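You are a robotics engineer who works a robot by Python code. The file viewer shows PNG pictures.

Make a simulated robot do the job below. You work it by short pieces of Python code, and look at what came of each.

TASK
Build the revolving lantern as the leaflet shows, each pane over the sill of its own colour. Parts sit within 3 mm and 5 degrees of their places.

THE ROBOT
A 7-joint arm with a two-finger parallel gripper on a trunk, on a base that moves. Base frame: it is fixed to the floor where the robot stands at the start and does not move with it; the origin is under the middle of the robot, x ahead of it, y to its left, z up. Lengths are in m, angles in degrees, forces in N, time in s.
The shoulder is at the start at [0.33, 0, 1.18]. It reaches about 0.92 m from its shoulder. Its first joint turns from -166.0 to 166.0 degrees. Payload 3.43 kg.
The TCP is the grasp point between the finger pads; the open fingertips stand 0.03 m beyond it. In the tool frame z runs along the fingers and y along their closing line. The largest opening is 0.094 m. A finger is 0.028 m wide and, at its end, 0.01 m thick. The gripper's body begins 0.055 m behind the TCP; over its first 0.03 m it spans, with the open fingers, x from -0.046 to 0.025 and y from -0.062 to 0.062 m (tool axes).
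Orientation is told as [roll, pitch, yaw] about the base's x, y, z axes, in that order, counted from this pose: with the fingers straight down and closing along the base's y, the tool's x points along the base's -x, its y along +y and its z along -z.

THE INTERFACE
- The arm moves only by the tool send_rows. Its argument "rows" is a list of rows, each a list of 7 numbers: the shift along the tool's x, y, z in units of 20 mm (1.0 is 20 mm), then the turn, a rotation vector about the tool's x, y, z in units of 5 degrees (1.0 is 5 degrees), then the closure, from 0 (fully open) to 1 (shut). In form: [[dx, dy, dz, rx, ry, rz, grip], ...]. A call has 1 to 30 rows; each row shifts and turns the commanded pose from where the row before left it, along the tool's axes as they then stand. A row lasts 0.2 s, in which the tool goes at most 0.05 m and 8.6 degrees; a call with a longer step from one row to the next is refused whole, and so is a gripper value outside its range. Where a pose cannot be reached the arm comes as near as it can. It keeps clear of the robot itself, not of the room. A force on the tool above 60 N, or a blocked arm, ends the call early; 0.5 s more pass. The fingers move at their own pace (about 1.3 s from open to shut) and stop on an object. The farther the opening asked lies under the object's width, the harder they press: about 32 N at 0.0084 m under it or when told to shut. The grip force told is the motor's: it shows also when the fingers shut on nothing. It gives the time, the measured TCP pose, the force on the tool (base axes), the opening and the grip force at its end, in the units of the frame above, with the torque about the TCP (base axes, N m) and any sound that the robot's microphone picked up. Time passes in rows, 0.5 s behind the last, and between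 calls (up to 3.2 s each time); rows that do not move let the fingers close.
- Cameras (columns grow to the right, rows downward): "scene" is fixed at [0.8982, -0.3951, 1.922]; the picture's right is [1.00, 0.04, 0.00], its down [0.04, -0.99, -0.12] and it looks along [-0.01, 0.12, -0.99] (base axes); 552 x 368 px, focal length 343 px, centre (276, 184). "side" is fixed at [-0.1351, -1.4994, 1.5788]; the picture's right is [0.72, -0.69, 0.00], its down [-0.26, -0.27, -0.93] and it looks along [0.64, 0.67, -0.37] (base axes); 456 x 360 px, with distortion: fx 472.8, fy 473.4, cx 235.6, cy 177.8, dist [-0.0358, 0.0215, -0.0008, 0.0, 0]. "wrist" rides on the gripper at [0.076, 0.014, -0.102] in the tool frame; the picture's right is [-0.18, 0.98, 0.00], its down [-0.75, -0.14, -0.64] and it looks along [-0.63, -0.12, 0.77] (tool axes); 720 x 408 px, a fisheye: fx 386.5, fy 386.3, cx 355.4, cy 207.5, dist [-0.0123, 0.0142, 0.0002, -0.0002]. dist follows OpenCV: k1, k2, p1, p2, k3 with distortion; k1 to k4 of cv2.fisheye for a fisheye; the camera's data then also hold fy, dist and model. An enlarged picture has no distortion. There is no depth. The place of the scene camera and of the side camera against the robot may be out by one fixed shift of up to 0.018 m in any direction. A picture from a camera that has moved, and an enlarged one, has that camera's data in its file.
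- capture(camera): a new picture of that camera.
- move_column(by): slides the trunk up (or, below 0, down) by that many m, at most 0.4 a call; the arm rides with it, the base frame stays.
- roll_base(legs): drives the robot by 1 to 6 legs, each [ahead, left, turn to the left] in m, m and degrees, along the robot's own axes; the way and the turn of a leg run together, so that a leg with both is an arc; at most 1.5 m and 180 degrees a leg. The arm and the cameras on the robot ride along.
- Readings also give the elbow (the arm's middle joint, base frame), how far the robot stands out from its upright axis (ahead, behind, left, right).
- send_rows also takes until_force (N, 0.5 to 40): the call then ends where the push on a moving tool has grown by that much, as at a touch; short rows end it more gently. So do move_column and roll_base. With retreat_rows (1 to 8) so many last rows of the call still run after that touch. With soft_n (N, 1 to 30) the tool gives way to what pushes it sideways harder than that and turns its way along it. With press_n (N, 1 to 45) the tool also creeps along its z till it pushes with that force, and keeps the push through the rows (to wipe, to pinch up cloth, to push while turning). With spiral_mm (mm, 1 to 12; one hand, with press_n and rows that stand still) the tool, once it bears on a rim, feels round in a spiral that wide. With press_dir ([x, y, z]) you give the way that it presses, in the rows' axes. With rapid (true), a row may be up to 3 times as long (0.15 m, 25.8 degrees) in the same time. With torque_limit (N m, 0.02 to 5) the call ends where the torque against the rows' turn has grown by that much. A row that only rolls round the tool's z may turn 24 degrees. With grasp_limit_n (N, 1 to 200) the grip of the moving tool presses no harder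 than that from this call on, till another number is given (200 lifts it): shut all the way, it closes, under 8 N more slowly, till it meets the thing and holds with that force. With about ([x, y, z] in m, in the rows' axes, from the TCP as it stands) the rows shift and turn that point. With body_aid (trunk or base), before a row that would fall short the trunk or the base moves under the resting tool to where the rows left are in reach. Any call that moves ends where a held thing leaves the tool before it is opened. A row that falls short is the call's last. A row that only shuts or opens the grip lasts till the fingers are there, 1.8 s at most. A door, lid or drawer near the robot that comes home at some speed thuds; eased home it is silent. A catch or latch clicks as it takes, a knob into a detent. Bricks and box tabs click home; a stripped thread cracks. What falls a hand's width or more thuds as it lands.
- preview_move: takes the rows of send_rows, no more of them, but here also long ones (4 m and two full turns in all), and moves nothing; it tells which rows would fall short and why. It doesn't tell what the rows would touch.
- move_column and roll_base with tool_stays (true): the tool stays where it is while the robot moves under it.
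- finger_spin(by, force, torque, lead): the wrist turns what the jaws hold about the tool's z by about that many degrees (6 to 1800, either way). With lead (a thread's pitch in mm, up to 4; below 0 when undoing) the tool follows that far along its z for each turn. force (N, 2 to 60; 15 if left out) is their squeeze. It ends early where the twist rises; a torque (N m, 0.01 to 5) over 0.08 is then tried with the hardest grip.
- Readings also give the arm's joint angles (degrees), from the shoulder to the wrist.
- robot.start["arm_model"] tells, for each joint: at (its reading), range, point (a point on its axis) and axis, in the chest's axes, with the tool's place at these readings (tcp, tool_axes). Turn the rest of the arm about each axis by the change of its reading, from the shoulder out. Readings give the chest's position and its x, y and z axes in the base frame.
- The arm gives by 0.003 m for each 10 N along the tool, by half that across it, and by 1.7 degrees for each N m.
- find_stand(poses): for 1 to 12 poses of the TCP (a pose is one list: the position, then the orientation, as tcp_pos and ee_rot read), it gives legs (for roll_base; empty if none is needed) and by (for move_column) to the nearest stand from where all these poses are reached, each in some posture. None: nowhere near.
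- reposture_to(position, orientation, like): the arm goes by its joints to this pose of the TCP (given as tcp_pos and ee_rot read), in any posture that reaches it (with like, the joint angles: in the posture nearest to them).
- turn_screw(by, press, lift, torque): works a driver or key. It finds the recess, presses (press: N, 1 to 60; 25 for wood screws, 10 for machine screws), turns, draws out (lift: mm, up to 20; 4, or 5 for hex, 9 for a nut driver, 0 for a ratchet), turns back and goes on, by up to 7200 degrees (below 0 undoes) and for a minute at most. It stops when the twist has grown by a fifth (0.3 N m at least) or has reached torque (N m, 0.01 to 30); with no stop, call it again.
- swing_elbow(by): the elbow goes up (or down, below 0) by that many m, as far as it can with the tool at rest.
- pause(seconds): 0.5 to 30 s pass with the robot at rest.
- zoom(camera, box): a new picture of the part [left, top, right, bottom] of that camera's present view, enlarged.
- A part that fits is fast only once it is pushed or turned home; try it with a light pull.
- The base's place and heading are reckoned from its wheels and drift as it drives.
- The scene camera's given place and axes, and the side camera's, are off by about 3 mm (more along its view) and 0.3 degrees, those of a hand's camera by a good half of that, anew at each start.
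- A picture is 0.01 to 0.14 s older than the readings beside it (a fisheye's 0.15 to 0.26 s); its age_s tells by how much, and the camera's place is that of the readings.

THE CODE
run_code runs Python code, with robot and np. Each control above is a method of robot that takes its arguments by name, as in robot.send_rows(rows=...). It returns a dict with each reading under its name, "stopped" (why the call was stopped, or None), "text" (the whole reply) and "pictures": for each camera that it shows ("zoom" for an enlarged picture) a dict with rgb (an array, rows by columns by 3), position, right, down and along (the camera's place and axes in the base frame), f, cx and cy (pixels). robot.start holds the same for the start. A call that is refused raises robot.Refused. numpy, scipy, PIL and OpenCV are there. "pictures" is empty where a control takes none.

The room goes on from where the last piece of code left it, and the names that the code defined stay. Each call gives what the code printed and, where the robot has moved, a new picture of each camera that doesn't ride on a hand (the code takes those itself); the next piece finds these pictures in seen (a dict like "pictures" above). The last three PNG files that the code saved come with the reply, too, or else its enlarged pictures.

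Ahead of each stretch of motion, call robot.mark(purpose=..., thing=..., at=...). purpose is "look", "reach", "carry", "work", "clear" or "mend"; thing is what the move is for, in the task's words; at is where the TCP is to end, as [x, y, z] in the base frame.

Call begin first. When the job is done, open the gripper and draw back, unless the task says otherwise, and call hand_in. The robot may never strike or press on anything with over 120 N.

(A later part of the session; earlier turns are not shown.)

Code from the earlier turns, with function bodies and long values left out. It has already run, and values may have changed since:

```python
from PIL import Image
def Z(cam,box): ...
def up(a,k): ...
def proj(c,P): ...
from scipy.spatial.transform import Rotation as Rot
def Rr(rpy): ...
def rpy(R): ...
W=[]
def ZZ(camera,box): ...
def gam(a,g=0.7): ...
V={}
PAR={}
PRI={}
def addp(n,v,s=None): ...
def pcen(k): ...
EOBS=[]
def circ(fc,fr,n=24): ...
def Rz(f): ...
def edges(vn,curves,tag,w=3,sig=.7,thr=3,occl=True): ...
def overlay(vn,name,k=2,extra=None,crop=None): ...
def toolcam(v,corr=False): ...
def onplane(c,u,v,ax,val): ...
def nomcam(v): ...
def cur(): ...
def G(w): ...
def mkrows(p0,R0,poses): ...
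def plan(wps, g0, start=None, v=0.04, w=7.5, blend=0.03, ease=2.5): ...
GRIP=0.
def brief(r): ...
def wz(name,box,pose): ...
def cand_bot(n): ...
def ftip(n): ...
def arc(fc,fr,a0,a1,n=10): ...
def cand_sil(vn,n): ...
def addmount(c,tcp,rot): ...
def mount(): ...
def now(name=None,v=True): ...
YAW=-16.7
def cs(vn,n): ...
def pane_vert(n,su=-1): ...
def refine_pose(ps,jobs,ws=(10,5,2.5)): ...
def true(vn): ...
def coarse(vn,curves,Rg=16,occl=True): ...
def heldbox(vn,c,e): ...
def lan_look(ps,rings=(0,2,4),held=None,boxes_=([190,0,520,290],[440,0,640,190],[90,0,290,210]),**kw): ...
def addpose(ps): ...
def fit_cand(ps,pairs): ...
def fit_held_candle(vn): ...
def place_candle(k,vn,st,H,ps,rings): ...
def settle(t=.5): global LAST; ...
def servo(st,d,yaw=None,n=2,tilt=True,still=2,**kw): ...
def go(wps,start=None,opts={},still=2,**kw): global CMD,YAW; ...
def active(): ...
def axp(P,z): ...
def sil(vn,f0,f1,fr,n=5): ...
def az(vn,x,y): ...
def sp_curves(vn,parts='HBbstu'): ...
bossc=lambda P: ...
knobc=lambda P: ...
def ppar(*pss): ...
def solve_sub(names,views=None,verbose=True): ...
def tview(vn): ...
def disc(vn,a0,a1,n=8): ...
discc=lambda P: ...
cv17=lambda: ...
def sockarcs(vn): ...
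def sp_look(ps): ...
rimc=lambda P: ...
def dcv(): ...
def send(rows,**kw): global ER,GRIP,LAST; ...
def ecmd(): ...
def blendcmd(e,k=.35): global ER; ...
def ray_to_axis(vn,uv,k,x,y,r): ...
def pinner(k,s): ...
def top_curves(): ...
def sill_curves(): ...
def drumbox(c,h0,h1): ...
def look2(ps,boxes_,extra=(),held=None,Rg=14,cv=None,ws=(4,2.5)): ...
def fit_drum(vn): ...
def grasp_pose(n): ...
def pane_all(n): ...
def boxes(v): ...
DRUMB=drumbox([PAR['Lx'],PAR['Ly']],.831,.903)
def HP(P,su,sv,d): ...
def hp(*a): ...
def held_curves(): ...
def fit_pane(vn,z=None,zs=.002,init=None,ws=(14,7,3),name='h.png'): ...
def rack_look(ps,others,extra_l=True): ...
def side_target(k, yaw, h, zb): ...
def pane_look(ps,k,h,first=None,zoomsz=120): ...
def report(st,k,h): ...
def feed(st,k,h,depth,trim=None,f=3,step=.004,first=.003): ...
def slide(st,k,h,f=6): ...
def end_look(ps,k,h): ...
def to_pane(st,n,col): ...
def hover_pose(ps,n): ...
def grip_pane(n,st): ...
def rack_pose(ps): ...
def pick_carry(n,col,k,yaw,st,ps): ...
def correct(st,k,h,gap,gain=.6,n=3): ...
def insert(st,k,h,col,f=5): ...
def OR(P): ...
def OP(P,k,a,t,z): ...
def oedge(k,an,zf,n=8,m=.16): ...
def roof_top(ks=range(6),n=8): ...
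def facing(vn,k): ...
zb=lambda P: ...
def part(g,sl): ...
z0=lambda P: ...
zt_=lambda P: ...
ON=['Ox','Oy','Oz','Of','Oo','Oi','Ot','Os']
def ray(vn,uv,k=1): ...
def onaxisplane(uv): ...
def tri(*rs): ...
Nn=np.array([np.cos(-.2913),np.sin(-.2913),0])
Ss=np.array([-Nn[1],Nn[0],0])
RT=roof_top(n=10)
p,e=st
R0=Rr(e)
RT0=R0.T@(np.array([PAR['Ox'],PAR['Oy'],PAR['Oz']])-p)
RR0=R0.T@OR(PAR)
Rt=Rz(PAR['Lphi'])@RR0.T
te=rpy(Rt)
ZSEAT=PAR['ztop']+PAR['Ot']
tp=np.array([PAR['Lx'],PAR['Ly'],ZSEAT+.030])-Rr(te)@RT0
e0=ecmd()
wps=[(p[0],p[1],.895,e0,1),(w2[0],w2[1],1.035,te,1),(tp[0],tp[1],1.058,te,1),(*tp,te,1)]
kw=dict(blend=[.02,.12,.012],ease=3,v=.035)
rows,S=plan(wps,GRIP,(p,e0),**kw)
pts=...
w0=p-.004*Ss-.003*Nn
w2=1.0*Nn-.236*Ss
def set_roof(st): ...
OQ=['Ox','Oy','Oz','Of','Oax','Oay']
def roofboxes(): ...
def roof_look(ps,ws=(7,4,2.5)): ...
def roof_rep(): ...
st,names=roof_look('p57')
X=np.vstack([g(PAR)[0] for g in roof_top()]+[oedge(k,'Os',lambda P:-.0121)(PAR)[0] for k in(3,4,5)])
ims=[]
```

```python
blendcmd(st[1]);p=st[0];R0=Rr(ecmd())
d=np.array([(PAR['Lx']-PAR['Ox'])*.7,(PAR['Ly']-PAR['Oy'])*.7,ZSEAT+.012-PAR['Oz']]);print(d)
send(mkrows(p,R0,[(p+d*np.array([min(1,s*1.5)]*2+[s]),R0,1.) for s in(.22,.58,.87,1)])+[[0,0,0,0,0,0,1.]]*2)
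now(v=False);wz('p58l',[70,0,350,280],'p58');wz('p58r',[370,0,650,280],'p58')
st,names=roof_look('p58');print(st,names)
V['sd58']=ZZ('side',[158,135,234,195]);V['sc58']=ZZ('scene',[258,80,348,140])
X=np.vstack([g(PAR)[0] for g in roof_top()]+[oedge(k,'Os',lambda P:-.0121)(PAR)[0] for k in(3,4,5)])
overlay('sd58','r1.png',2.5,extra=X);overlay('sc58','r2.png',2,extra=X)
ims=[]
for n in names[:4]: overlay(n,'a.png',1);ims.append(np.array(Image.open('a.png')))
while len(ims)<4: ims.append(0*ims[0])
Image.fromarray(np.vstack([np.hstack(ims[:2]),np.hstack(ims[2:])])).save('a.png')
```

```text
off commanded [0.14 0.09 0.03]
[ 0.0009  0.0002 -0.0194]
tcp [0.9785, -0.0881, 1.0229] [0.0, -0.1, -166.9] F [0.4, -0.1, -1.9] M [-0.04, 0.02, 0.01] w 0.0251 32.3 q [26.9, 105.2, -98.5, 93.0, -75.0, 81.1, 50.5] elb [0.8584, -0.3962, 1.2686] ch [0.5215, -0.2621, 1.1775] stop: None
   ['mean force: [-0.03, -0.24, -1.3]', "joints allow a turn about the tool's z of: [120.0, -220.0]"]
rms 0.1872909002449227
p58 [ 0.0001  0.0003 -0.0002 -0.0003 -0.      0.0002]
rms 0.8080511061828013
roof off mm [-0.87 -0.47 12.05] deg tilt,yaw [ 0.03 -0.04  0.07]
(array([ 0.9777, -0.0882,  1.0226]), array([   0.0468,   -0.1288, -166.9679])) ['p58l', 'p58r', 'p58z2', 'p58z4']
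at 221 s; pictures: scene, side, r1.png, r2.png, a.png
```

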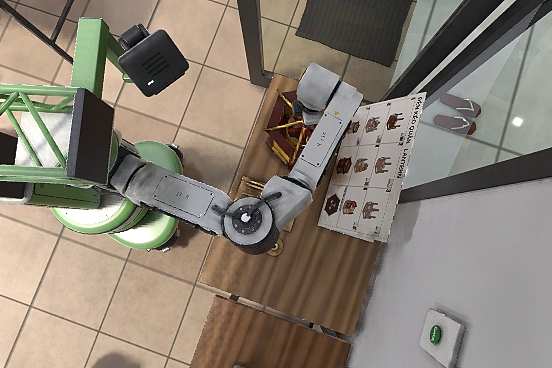

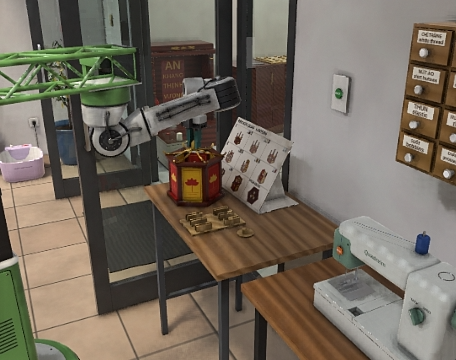

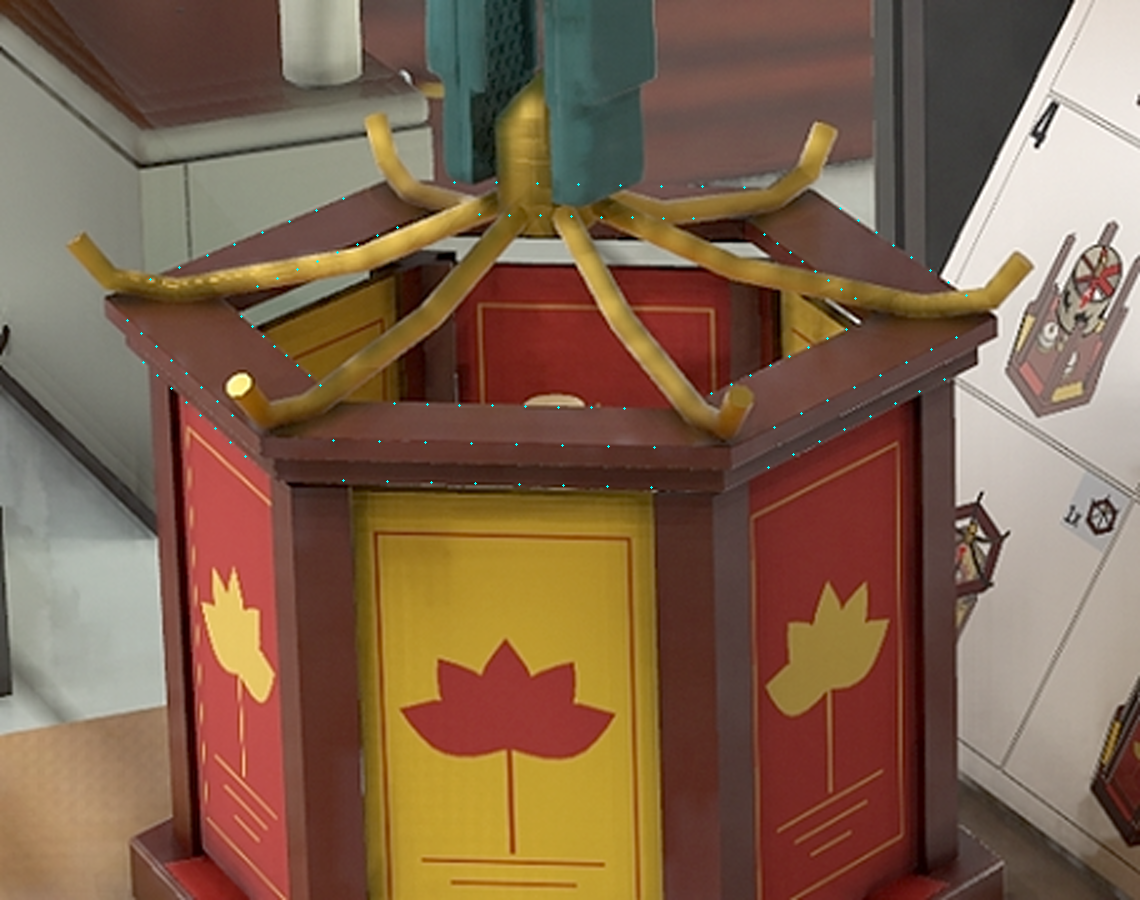

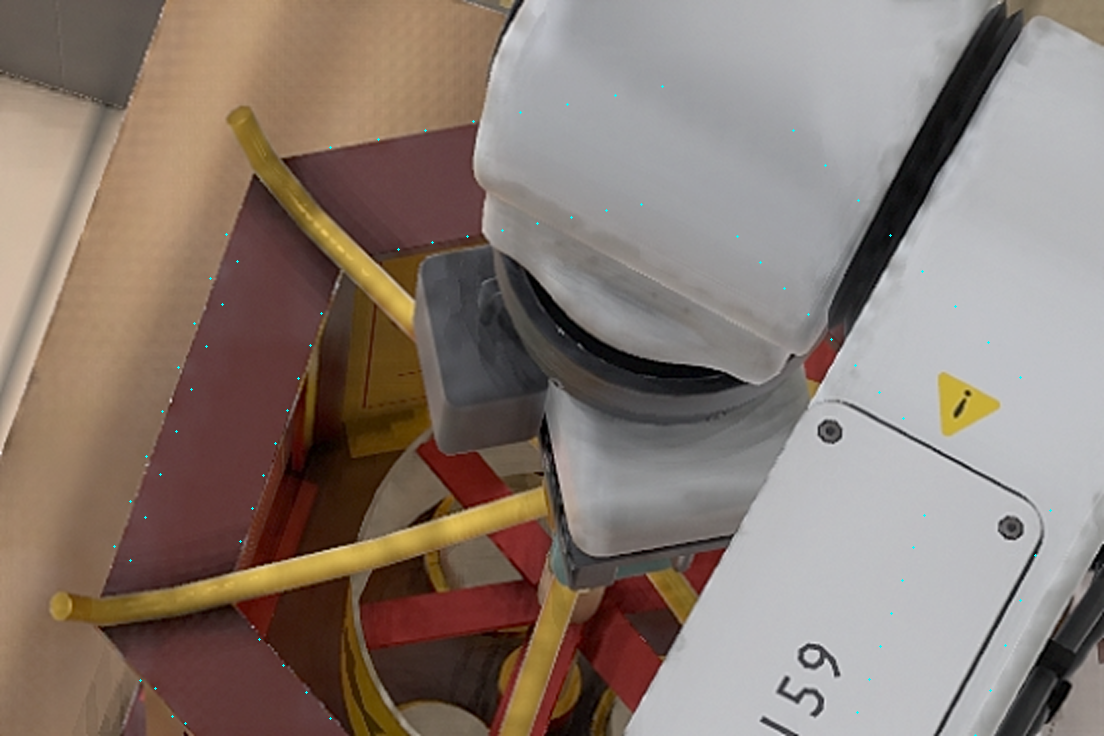

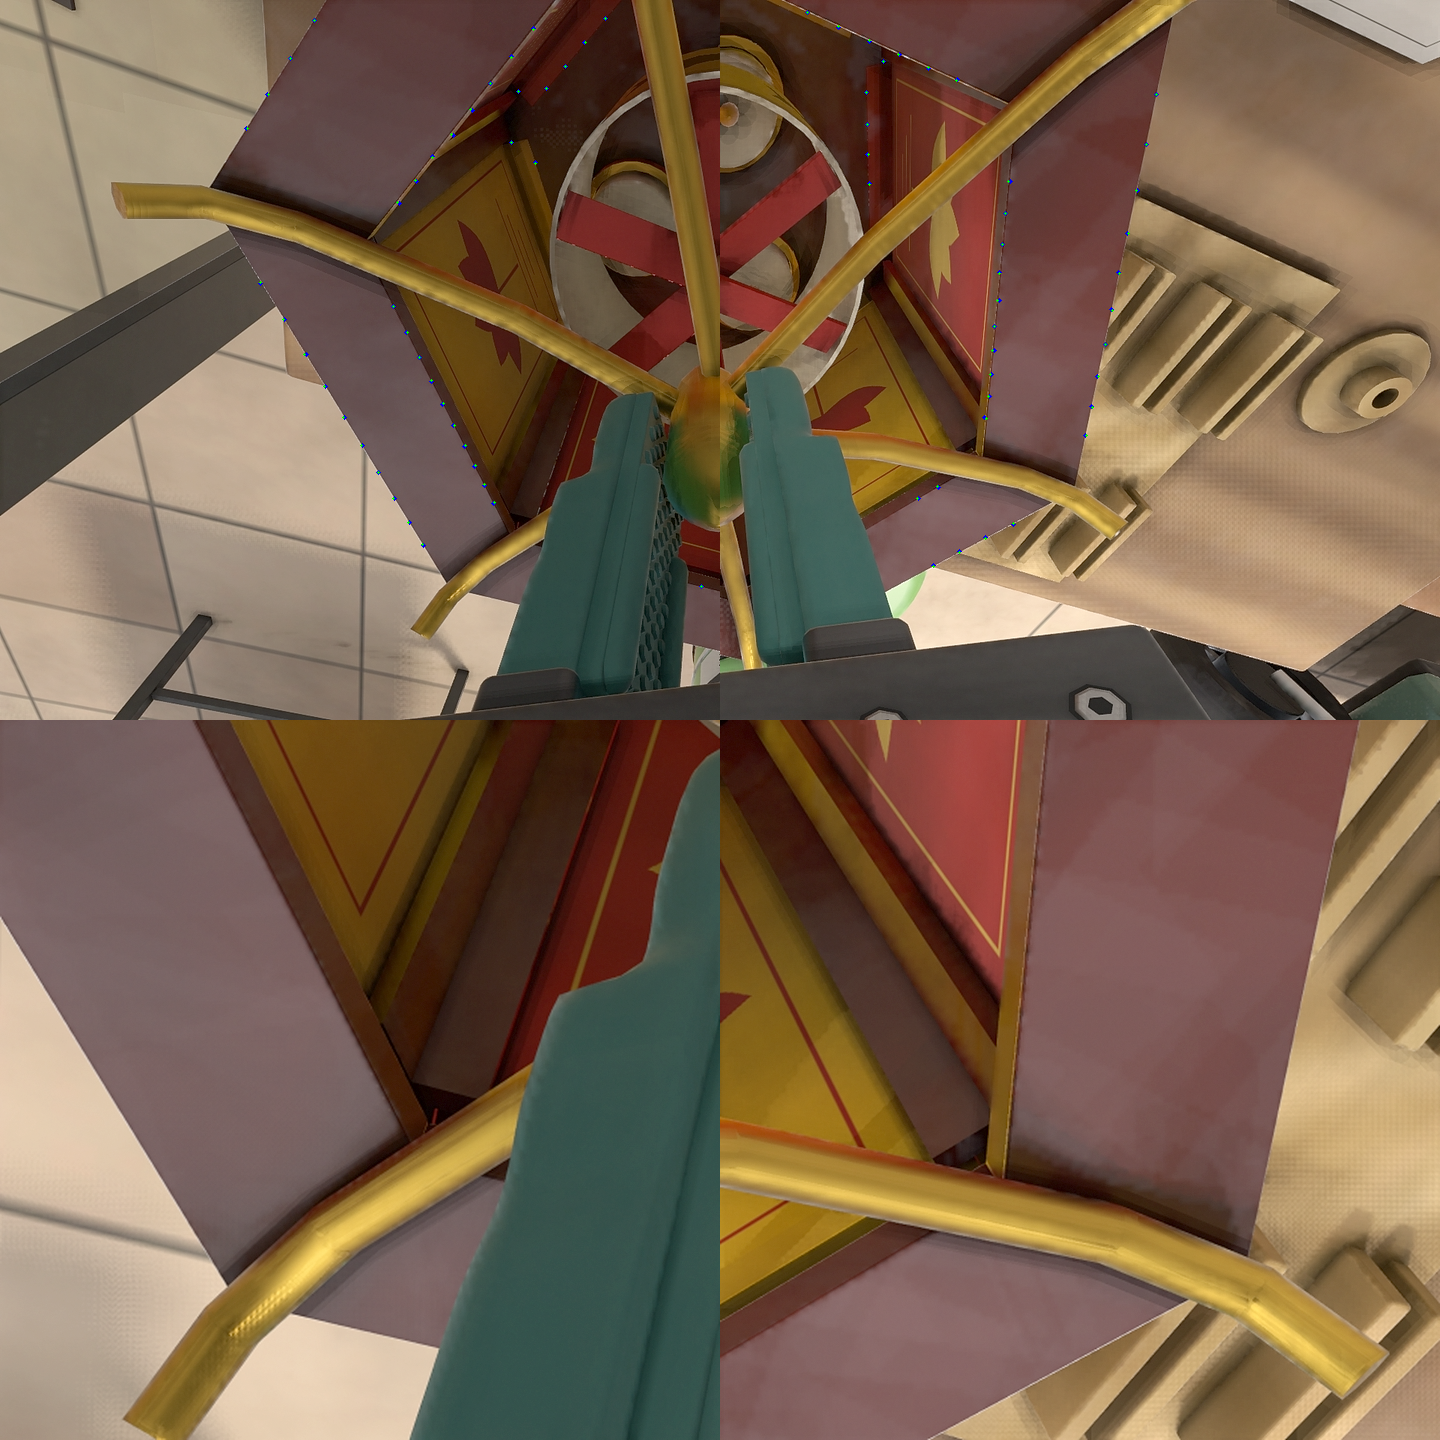

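```python
SD=[oedge(k,'Oo',z0) for k in(0,2)]+[oedge(k,'Oi',z0,m=.25) for k in(3,4,5)]+[oedge(4,'Oo',z0),oedge(5,'Oo',z0)]
SC=[oedge(3,'Oo',z0),part(oedge(2,'Oo',z0),slice(4,8)),part(oedge(4,'Oo',z0),slice(0,3)),part(oedge(4,'Oi',z0),slice(0,4))]
for w_ in(3,2):
    edges('sd58',SD,'O',w=w_,sig=.7,occl=False,thr=1.5);edges('sc58',SC,'O',w=w_,sig=.7,occl=False,thr=1.5)
    solve_sub(['Ox','Oy','Oz','Of'],['sd58','sc58']);roof_rep()
# the same cameras' reading of the bare post tops, as a check of their bias
keep={n:PAR[n] for n in('Lx','Ly','ztop')};kp={n:PRI[n] for n in keep}
for n in keep: addp(n,keep[n],.005)
for w_ in(3,2):
    edges('scL',top_curves(),'L',w=w_,sig=.7,thr=2,occl=False);edges('sdL',top_curves(),'L',w=w_,sig=.7,thr=2)
    solve_sub(['Lx','Ly'],['scL'])
print('bias mm',[(PAR[n]-keep[n])*1e3 for n in keep]);PAR.update(keep);PRI.update(kp);EOBS[:]=[e for e in EOBS if e[0] not in('scL','sdL')]
```

```text
rms 0.7910797417354029
roof off mm [ 0.14 -0.41 12.24] deg tilt,yaw [ 0.03 -0.04  0.29]
rms 0.808793841446006
roof off mm [ 0.17 -0.39 12.21] deg tilt,yaw [ 0.03 -0.04  0.26]
rms 0.8533033664878914
rms 0.7267432946975527
bias mm [np.float64(0.14868155595904042), np.float64(0.11656554740042957), np.float64(0.0)]
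at 221 s; pictures: none, as the robot has not moved
```

```python
p=st[0];R0=Rr(ecmd());t=np.array([.0002,.00035,0])
robot.mark(purpose='carry',thing='roof',at=[p[0],p[1],p[2]-.0122])
r=send(mkrows(p,R0,[(p+t*min(1,z/.004)+[0,0,-z],R0,1.) for z in np.arange(1,9)*.002]),until_force=5);settle()
now('w.png');wz('p59l',[70,0,350,280],'p59');wz('p59r',[370,0,650,280],'p59')
st,names=roof_look('p59');print(st,names)
V['sd59']=ZZ('side',[158,135,234,195]);V['sc59']=ZZ('scene',[258,80,348,140])
for w_ in(4,2):
    edges('sd59',SD,'O',w=w_,sig=.7,occl=False,thr=1.5);edges('sc59',SC,'O',w=w_,sig=.7,occl=False,thr=1.5)
    solve_sub(OQ,['sd59','sc59']);roof_rep()
X=np.vstack([oedge(k,'Os',lambda P:-.0121)(PAR)[0] for k in(3,4,5)])
overlay('sd59','r1.png',2.5,extra=X);overlay('p59r','r2.png',1.5)
```

```text
tcp [0.9787, -0.0874, 1.0117] [0.0, -0.1, -166.8] F [0.5, -0.2, -0.2] M [-0.01, 0.0, -0.01] w 0.0251 32.2 q [26.6, 104.4, -99.3, 93.0, -75.9, 80.3, 50.8] elb [0.8622, -0.393, 1.2611] ch [0.5214, -0.2621, 1.1775] stop: stopped in row 8: the force on the tool changed by as much as was asked; the commanded pose now lies on the row's line, as far along as the tool got
   ["joints allow a turn about the tool's z of: [120.0, -220.0]", "stopped in row 8: the force on the tool changed by as much as was asked; the commanded pose now lies on the row's line, as far along as the tool got"]
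tcp [0.9787, -0.0875, 1.0118] [0.0, -0.1, -166.9] F [0.4, -0.4, -1.8] M [-0.03, 0.0, -0.01] w 0.0251 31.9 q [26.6, 104.4, -99.3, 93.0, -75.9, 80.3, 50.8] elb [0.8622, -0.393, 1.2611] ch [0.5214, -0.2621, 1.1775] stop: None
   ['mean force: [0.29, 0.37, -1.27]']
by cam [ 0.9784 -0.086   1.0113] [  -0.06   -0.12 -166.79] read [0.9787, -0.0875, 1.0118] [0.0, -0.1, -166.9]
rms 0.3604594464486968
p59 [ 0.0008 -0.0003  0.0003  0.0001  0.0008  0.0009]
rms 0.7921196664014277
roof off mm [-0.08  0.96  0.28] deg tilt,yaw [-0.03 -0.1   0.25]
(array([ 0.9785, -0.0869,  1.0109]), array([   0.0067,   -0.125 , -166.8035])) ['p59l', 'p59r', 'p59z2', 'p59z4']
rms 0.7805483723805462
roof off mm [0.57 1.1  0.74] deg tilt,yaw [-0.07  0.05  0.2 ]
rms 0.7406210465618823
roof off mm [0.54 1.12 0.8 ] deg tilt,yaw [-0.02  0.05  0.19]
at 224 s; pictures: scene, side, w.png, r1.png, r2.png
```

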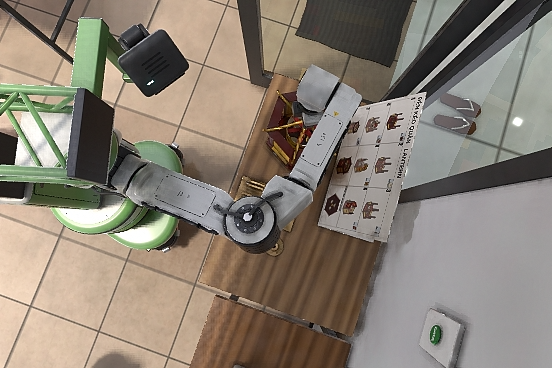

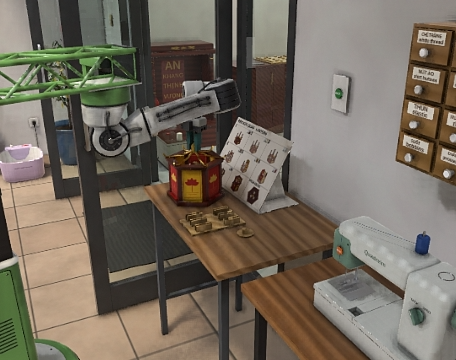

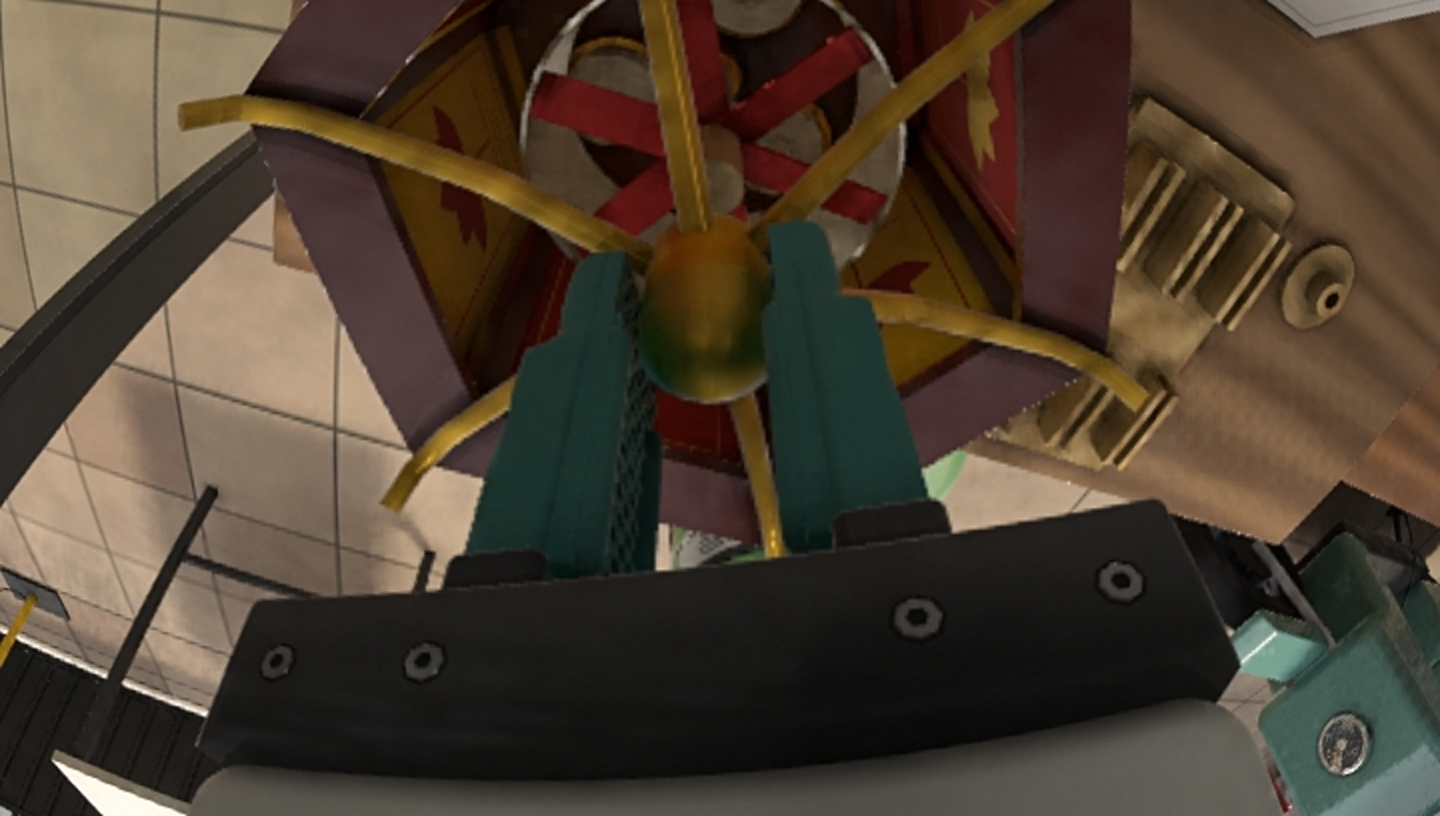

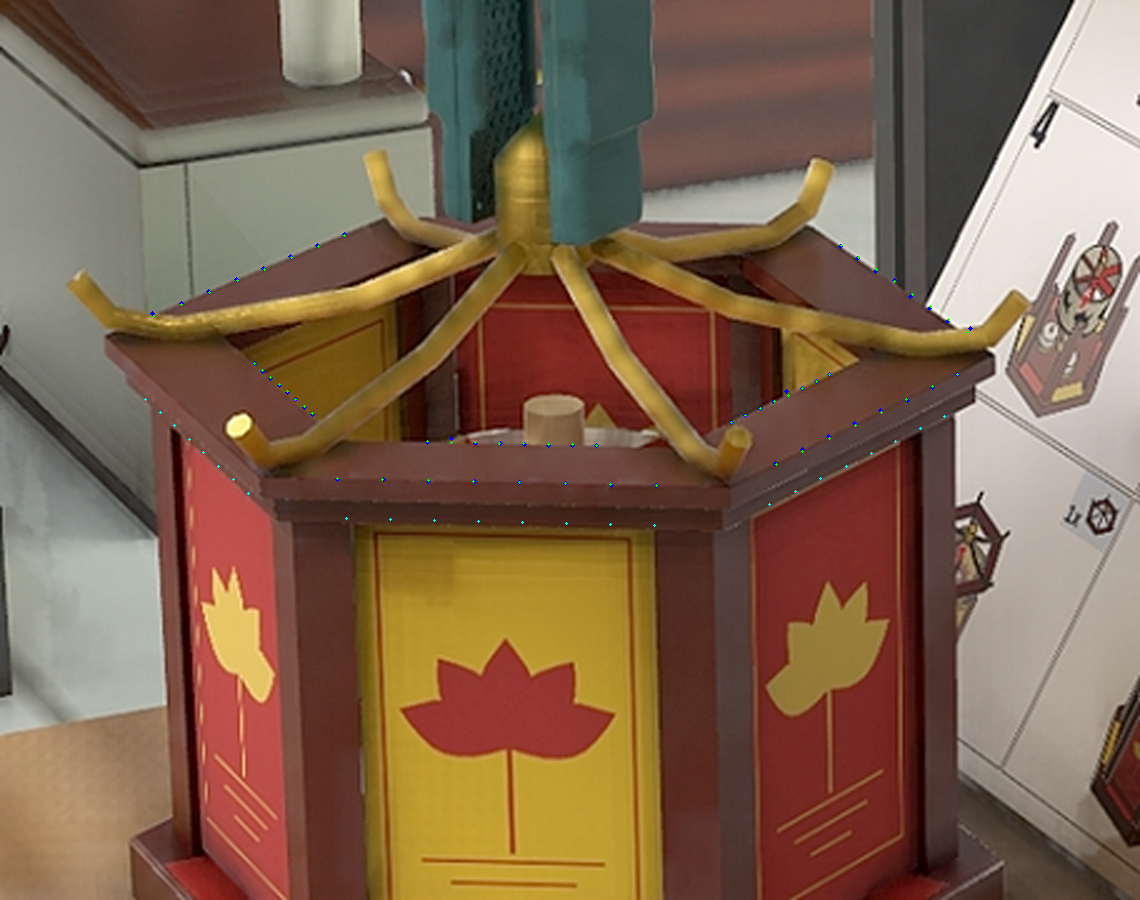

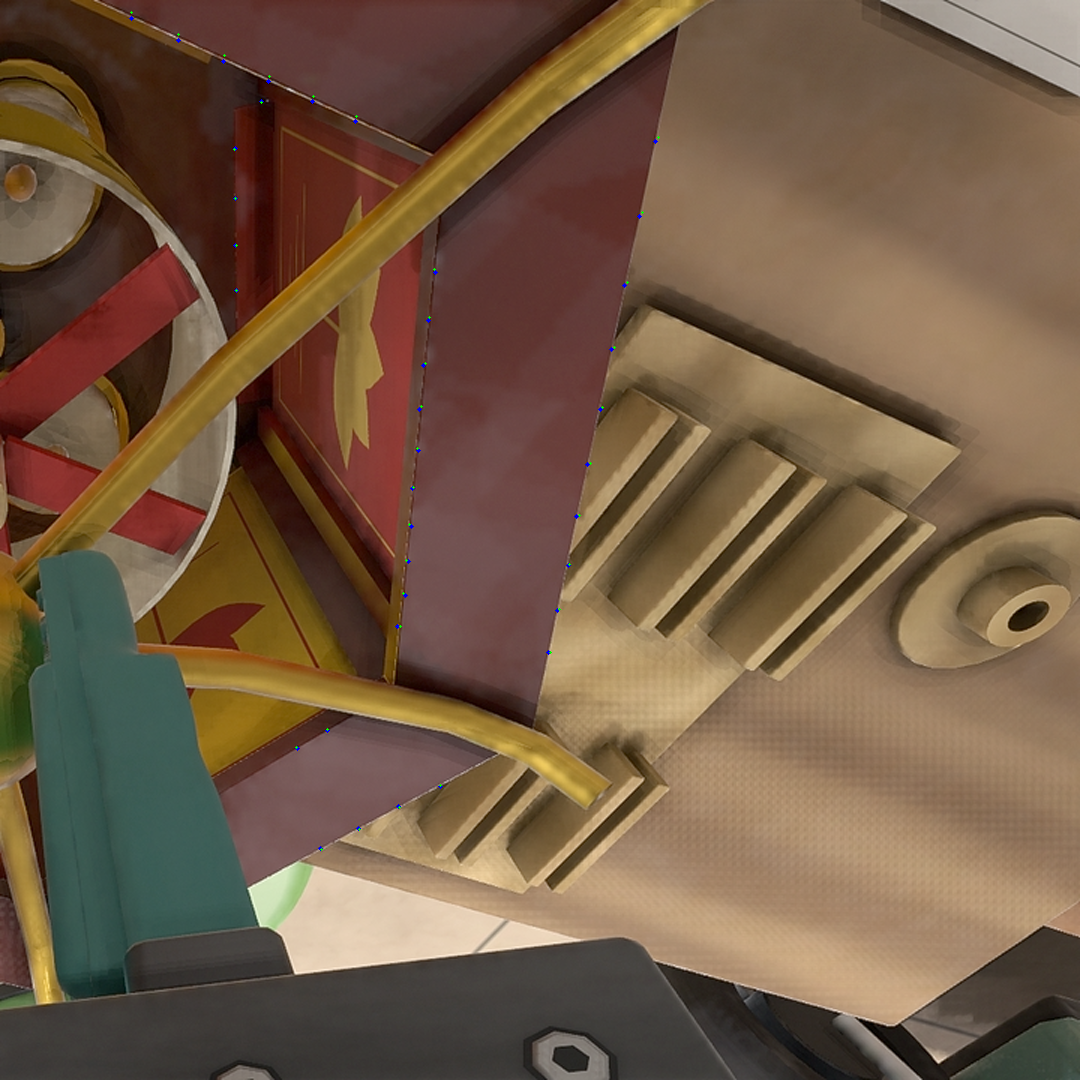

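```python
p=st[0];e0=ecmd();R0=Rr(e0)
end=np.array([.83,-.31,1.11])
robot.mark(purpose='clear',thing='roof',at=list(end))
p1=p+[0,-.0002,-.0007]
send(mkrows(p,R0,[(p1,R0,1.)])+[[0,0,0,0,0,0,G(.05)]])
go([(p1[0],p1[1],1.10,e0,G(.05)),(*end,e0,0.)],start=(p1,e0),blend=.035,ease=3)
V['sd60']=ZZ('side',[152,130,242,210]);V['sc60']=ZZ('scene',[250,72,360,172])
SC2=[oedge(k,'Oo',z0) for k in range(6)]+[oedge(k,'Oi',z0) for k in(3,4,5)]
for w_ in(3,2):
    edges('sd60',SD,'O',w=w_,sig=.7,occl=False,thr=1.5);edges('sc60',SC2,'O',w=w_,sig=.7,occl=False,thr=1.5)
    solve_sub(OQ,['sd60','sc60']);roof_rep()
X=np.vstack([g(PAR)[0] for g in sill_curves()])
overlay('sd60','r1.png',2.5);overlay('sc60','r2.png',2.5,extra=X)
```

```text
tcp [0.9787, -0.0879, 1.0108] [0.0, -0.1, -166.9] F [-0.6, -0.1, 0.1] M [0.0, 0.01, 0.02] w 0.05 0.0 q [26.6, 104.3, -99.4, 93.1, -75.9, 80.2, 50.8] elb [0.8622, -0.393, 1.2611] ch [0.5214, -0.2622, 1.1776] stop: None
   ["joints allow a turn about the tool's z of: [120.0, -220.0]"]
tcp [0.8306, -0.3127, 1.1094] [-0.2, -0.1, -166.9] F [-1.0, -0.2, -0.1] M [0.0, 0.0, -0.02] w 0.0922 0.1 q [73.6, 105.8, -76.1, 124.2, -68.9, 92.1, 39.7] elb [0.6588, -0.5942, 1.2867] ch [0.5219, -0.2623, 1.178] stop: None
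   ['mean force: [-0.13, 0.16, -0.13]', "joints allow a turn about the tool's z of: [80.0, -220.0]"]
   aim [   0.83     -0.31      1.11      0.0828   -0.0926 -166.8921] 14 rows
rms 1.0784020942201147
roof off mm [-0.02  0.95  0.62] deg tilt,yaw [-0.08  0.19  0.22]
rms 0.777823829873322
roof off mm [-0.13  0.94  0.63] deg tilt,yaw [-0.05  0.16  0.17]
at 228 s; pictures: scene, side, r1.png, r2.png
```

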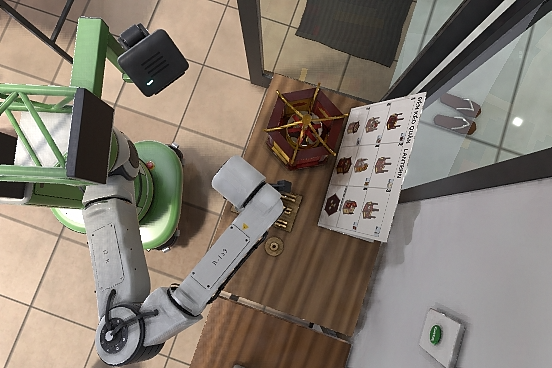

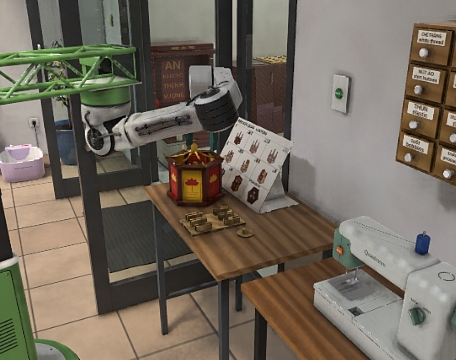

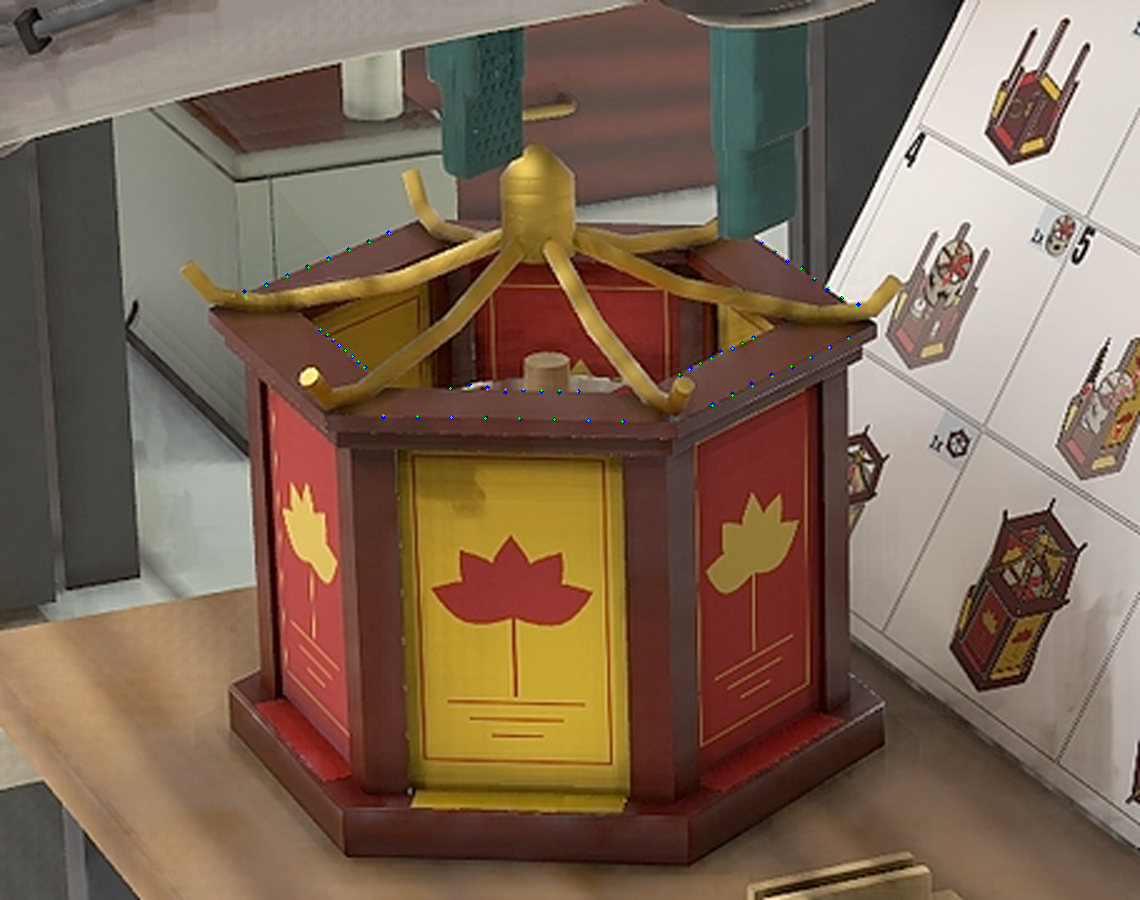

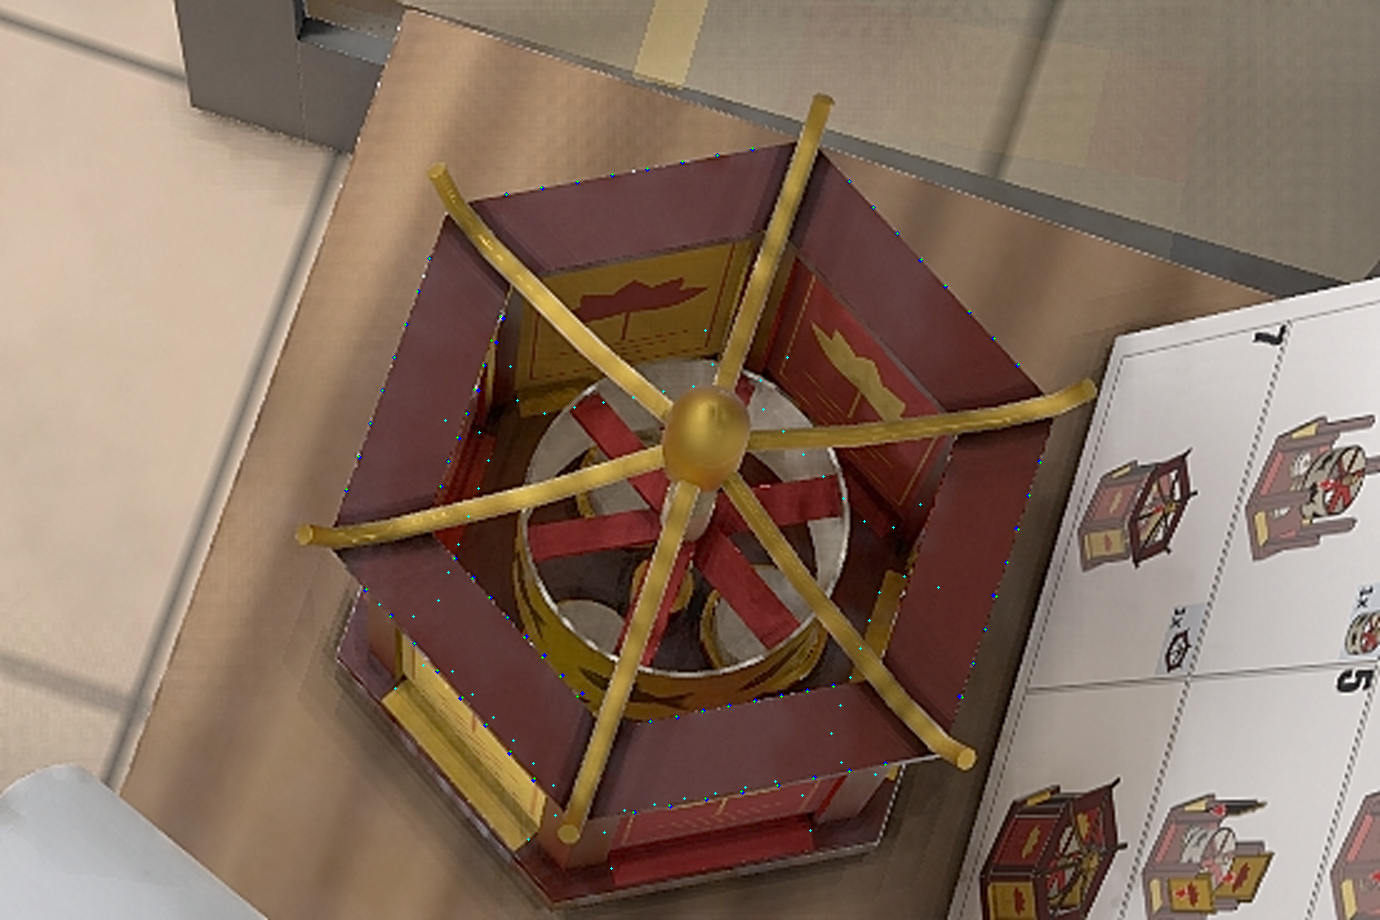

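```python
for n,x,s in(('Ex',PAR['Lx'],.005),('Ey',PAR['Ly'],.005),('Ez',.901,.005),('Er',.054,.005)): addp(n,x,s)
o,d=ray('sd60',(547,358),2.5);C=np.array([PAR['Lx'],PAR['Ly'],0]);nn=C-o;nn[2]=0;nn/=np.linalg.norm(nn);q=o+d*((C-o)@nn)/(d@nn);print('drum knob top (side): lateral mm',round((q-C)@np.array([nn[1],-nn[0],0])*1e3,2),'z',round(q[2],4))
pts=[]
for uv in((519,512),(850,520),(690,359),(700,675),(560,620),(812,420),(552,420),(815,615)):
    o,d=ray('sc60',uv,2.5);pts.append((o+d*(.901-o[2])/d[2])[:2])
pts=np.array(pts);A=np.c_[2*pts,np.ones(len(pts))];s=np.linalg.lstsq(A,(pts**2).sum(1),rcond=None)[0];r0=np.sqrt(s[2]+s[0]**2+s[1]**2);addp('Er',r0,.005)
cv=[circ(lambda P:np.array([P['Ex'],P['Ey'],.901]),lambda P:P['Er'],48)]
for w_ in(3,2): edges('sc60',cv,'D',w=w_,sig=.7,occl=False,thr=3);EOBS[:]=[e for e in EOBS if not(e[0]=='sc60' and e[5]=='O')];solve_sub(['Ex','Ey','Er'],['sc60'])
print('drum rim off mm',round((PAR['Ex']-PAR['Lx'])*1e3,2),round((PAR['Ey']-PAR['Ly'])*1e3,2),'r',PAR['Er'])
overlay('sc60','r1.png',2.5)
Image.fromarray(up(gam(Z('side',[135,105,345,285])['rgb'],.75),2)).save('r2.png')
```

```text
drum knob top (side): lateral mm 0.16 z 0.9295
rms 1.038103984487862
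rms 0.8717653198262064
drum rim off mm 0.74 0.43 r 0.055052325674345676
at 228 s; pictures: r1.png, r2.png
```

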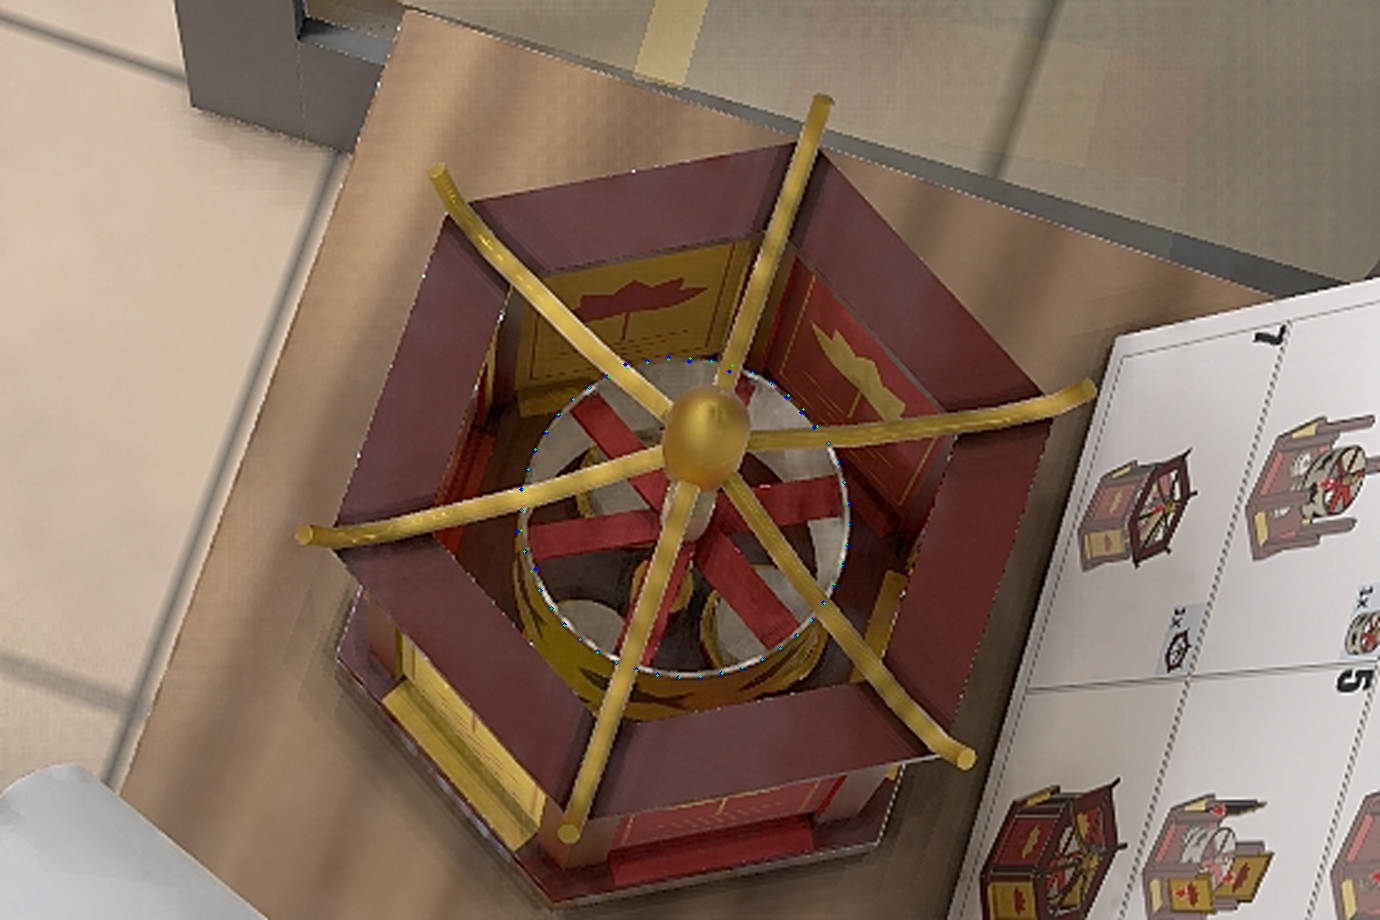

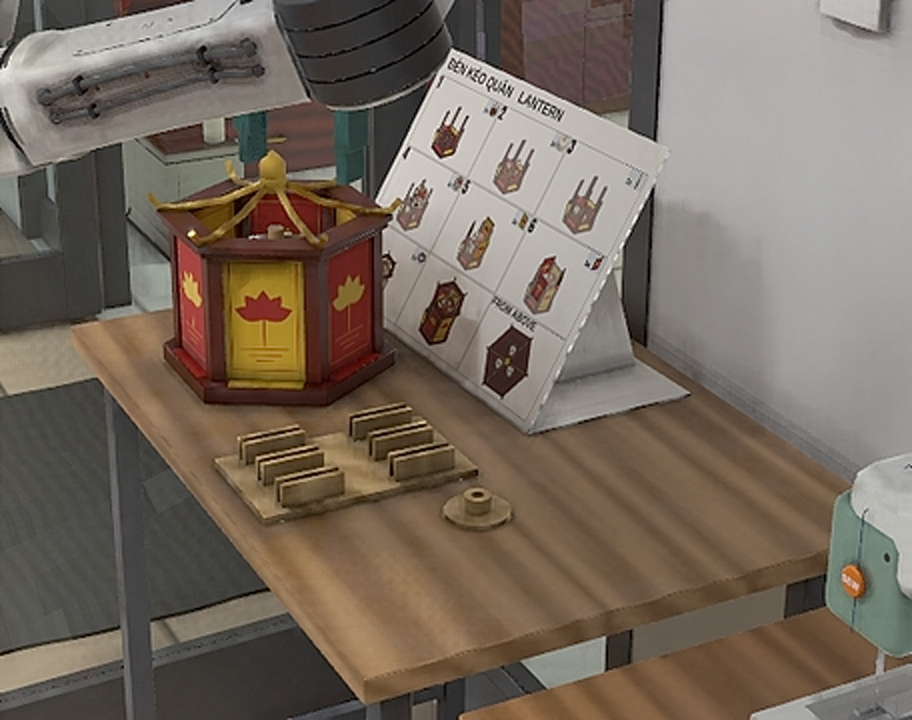

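Request:
hand_in()

```text
Handed in.
```

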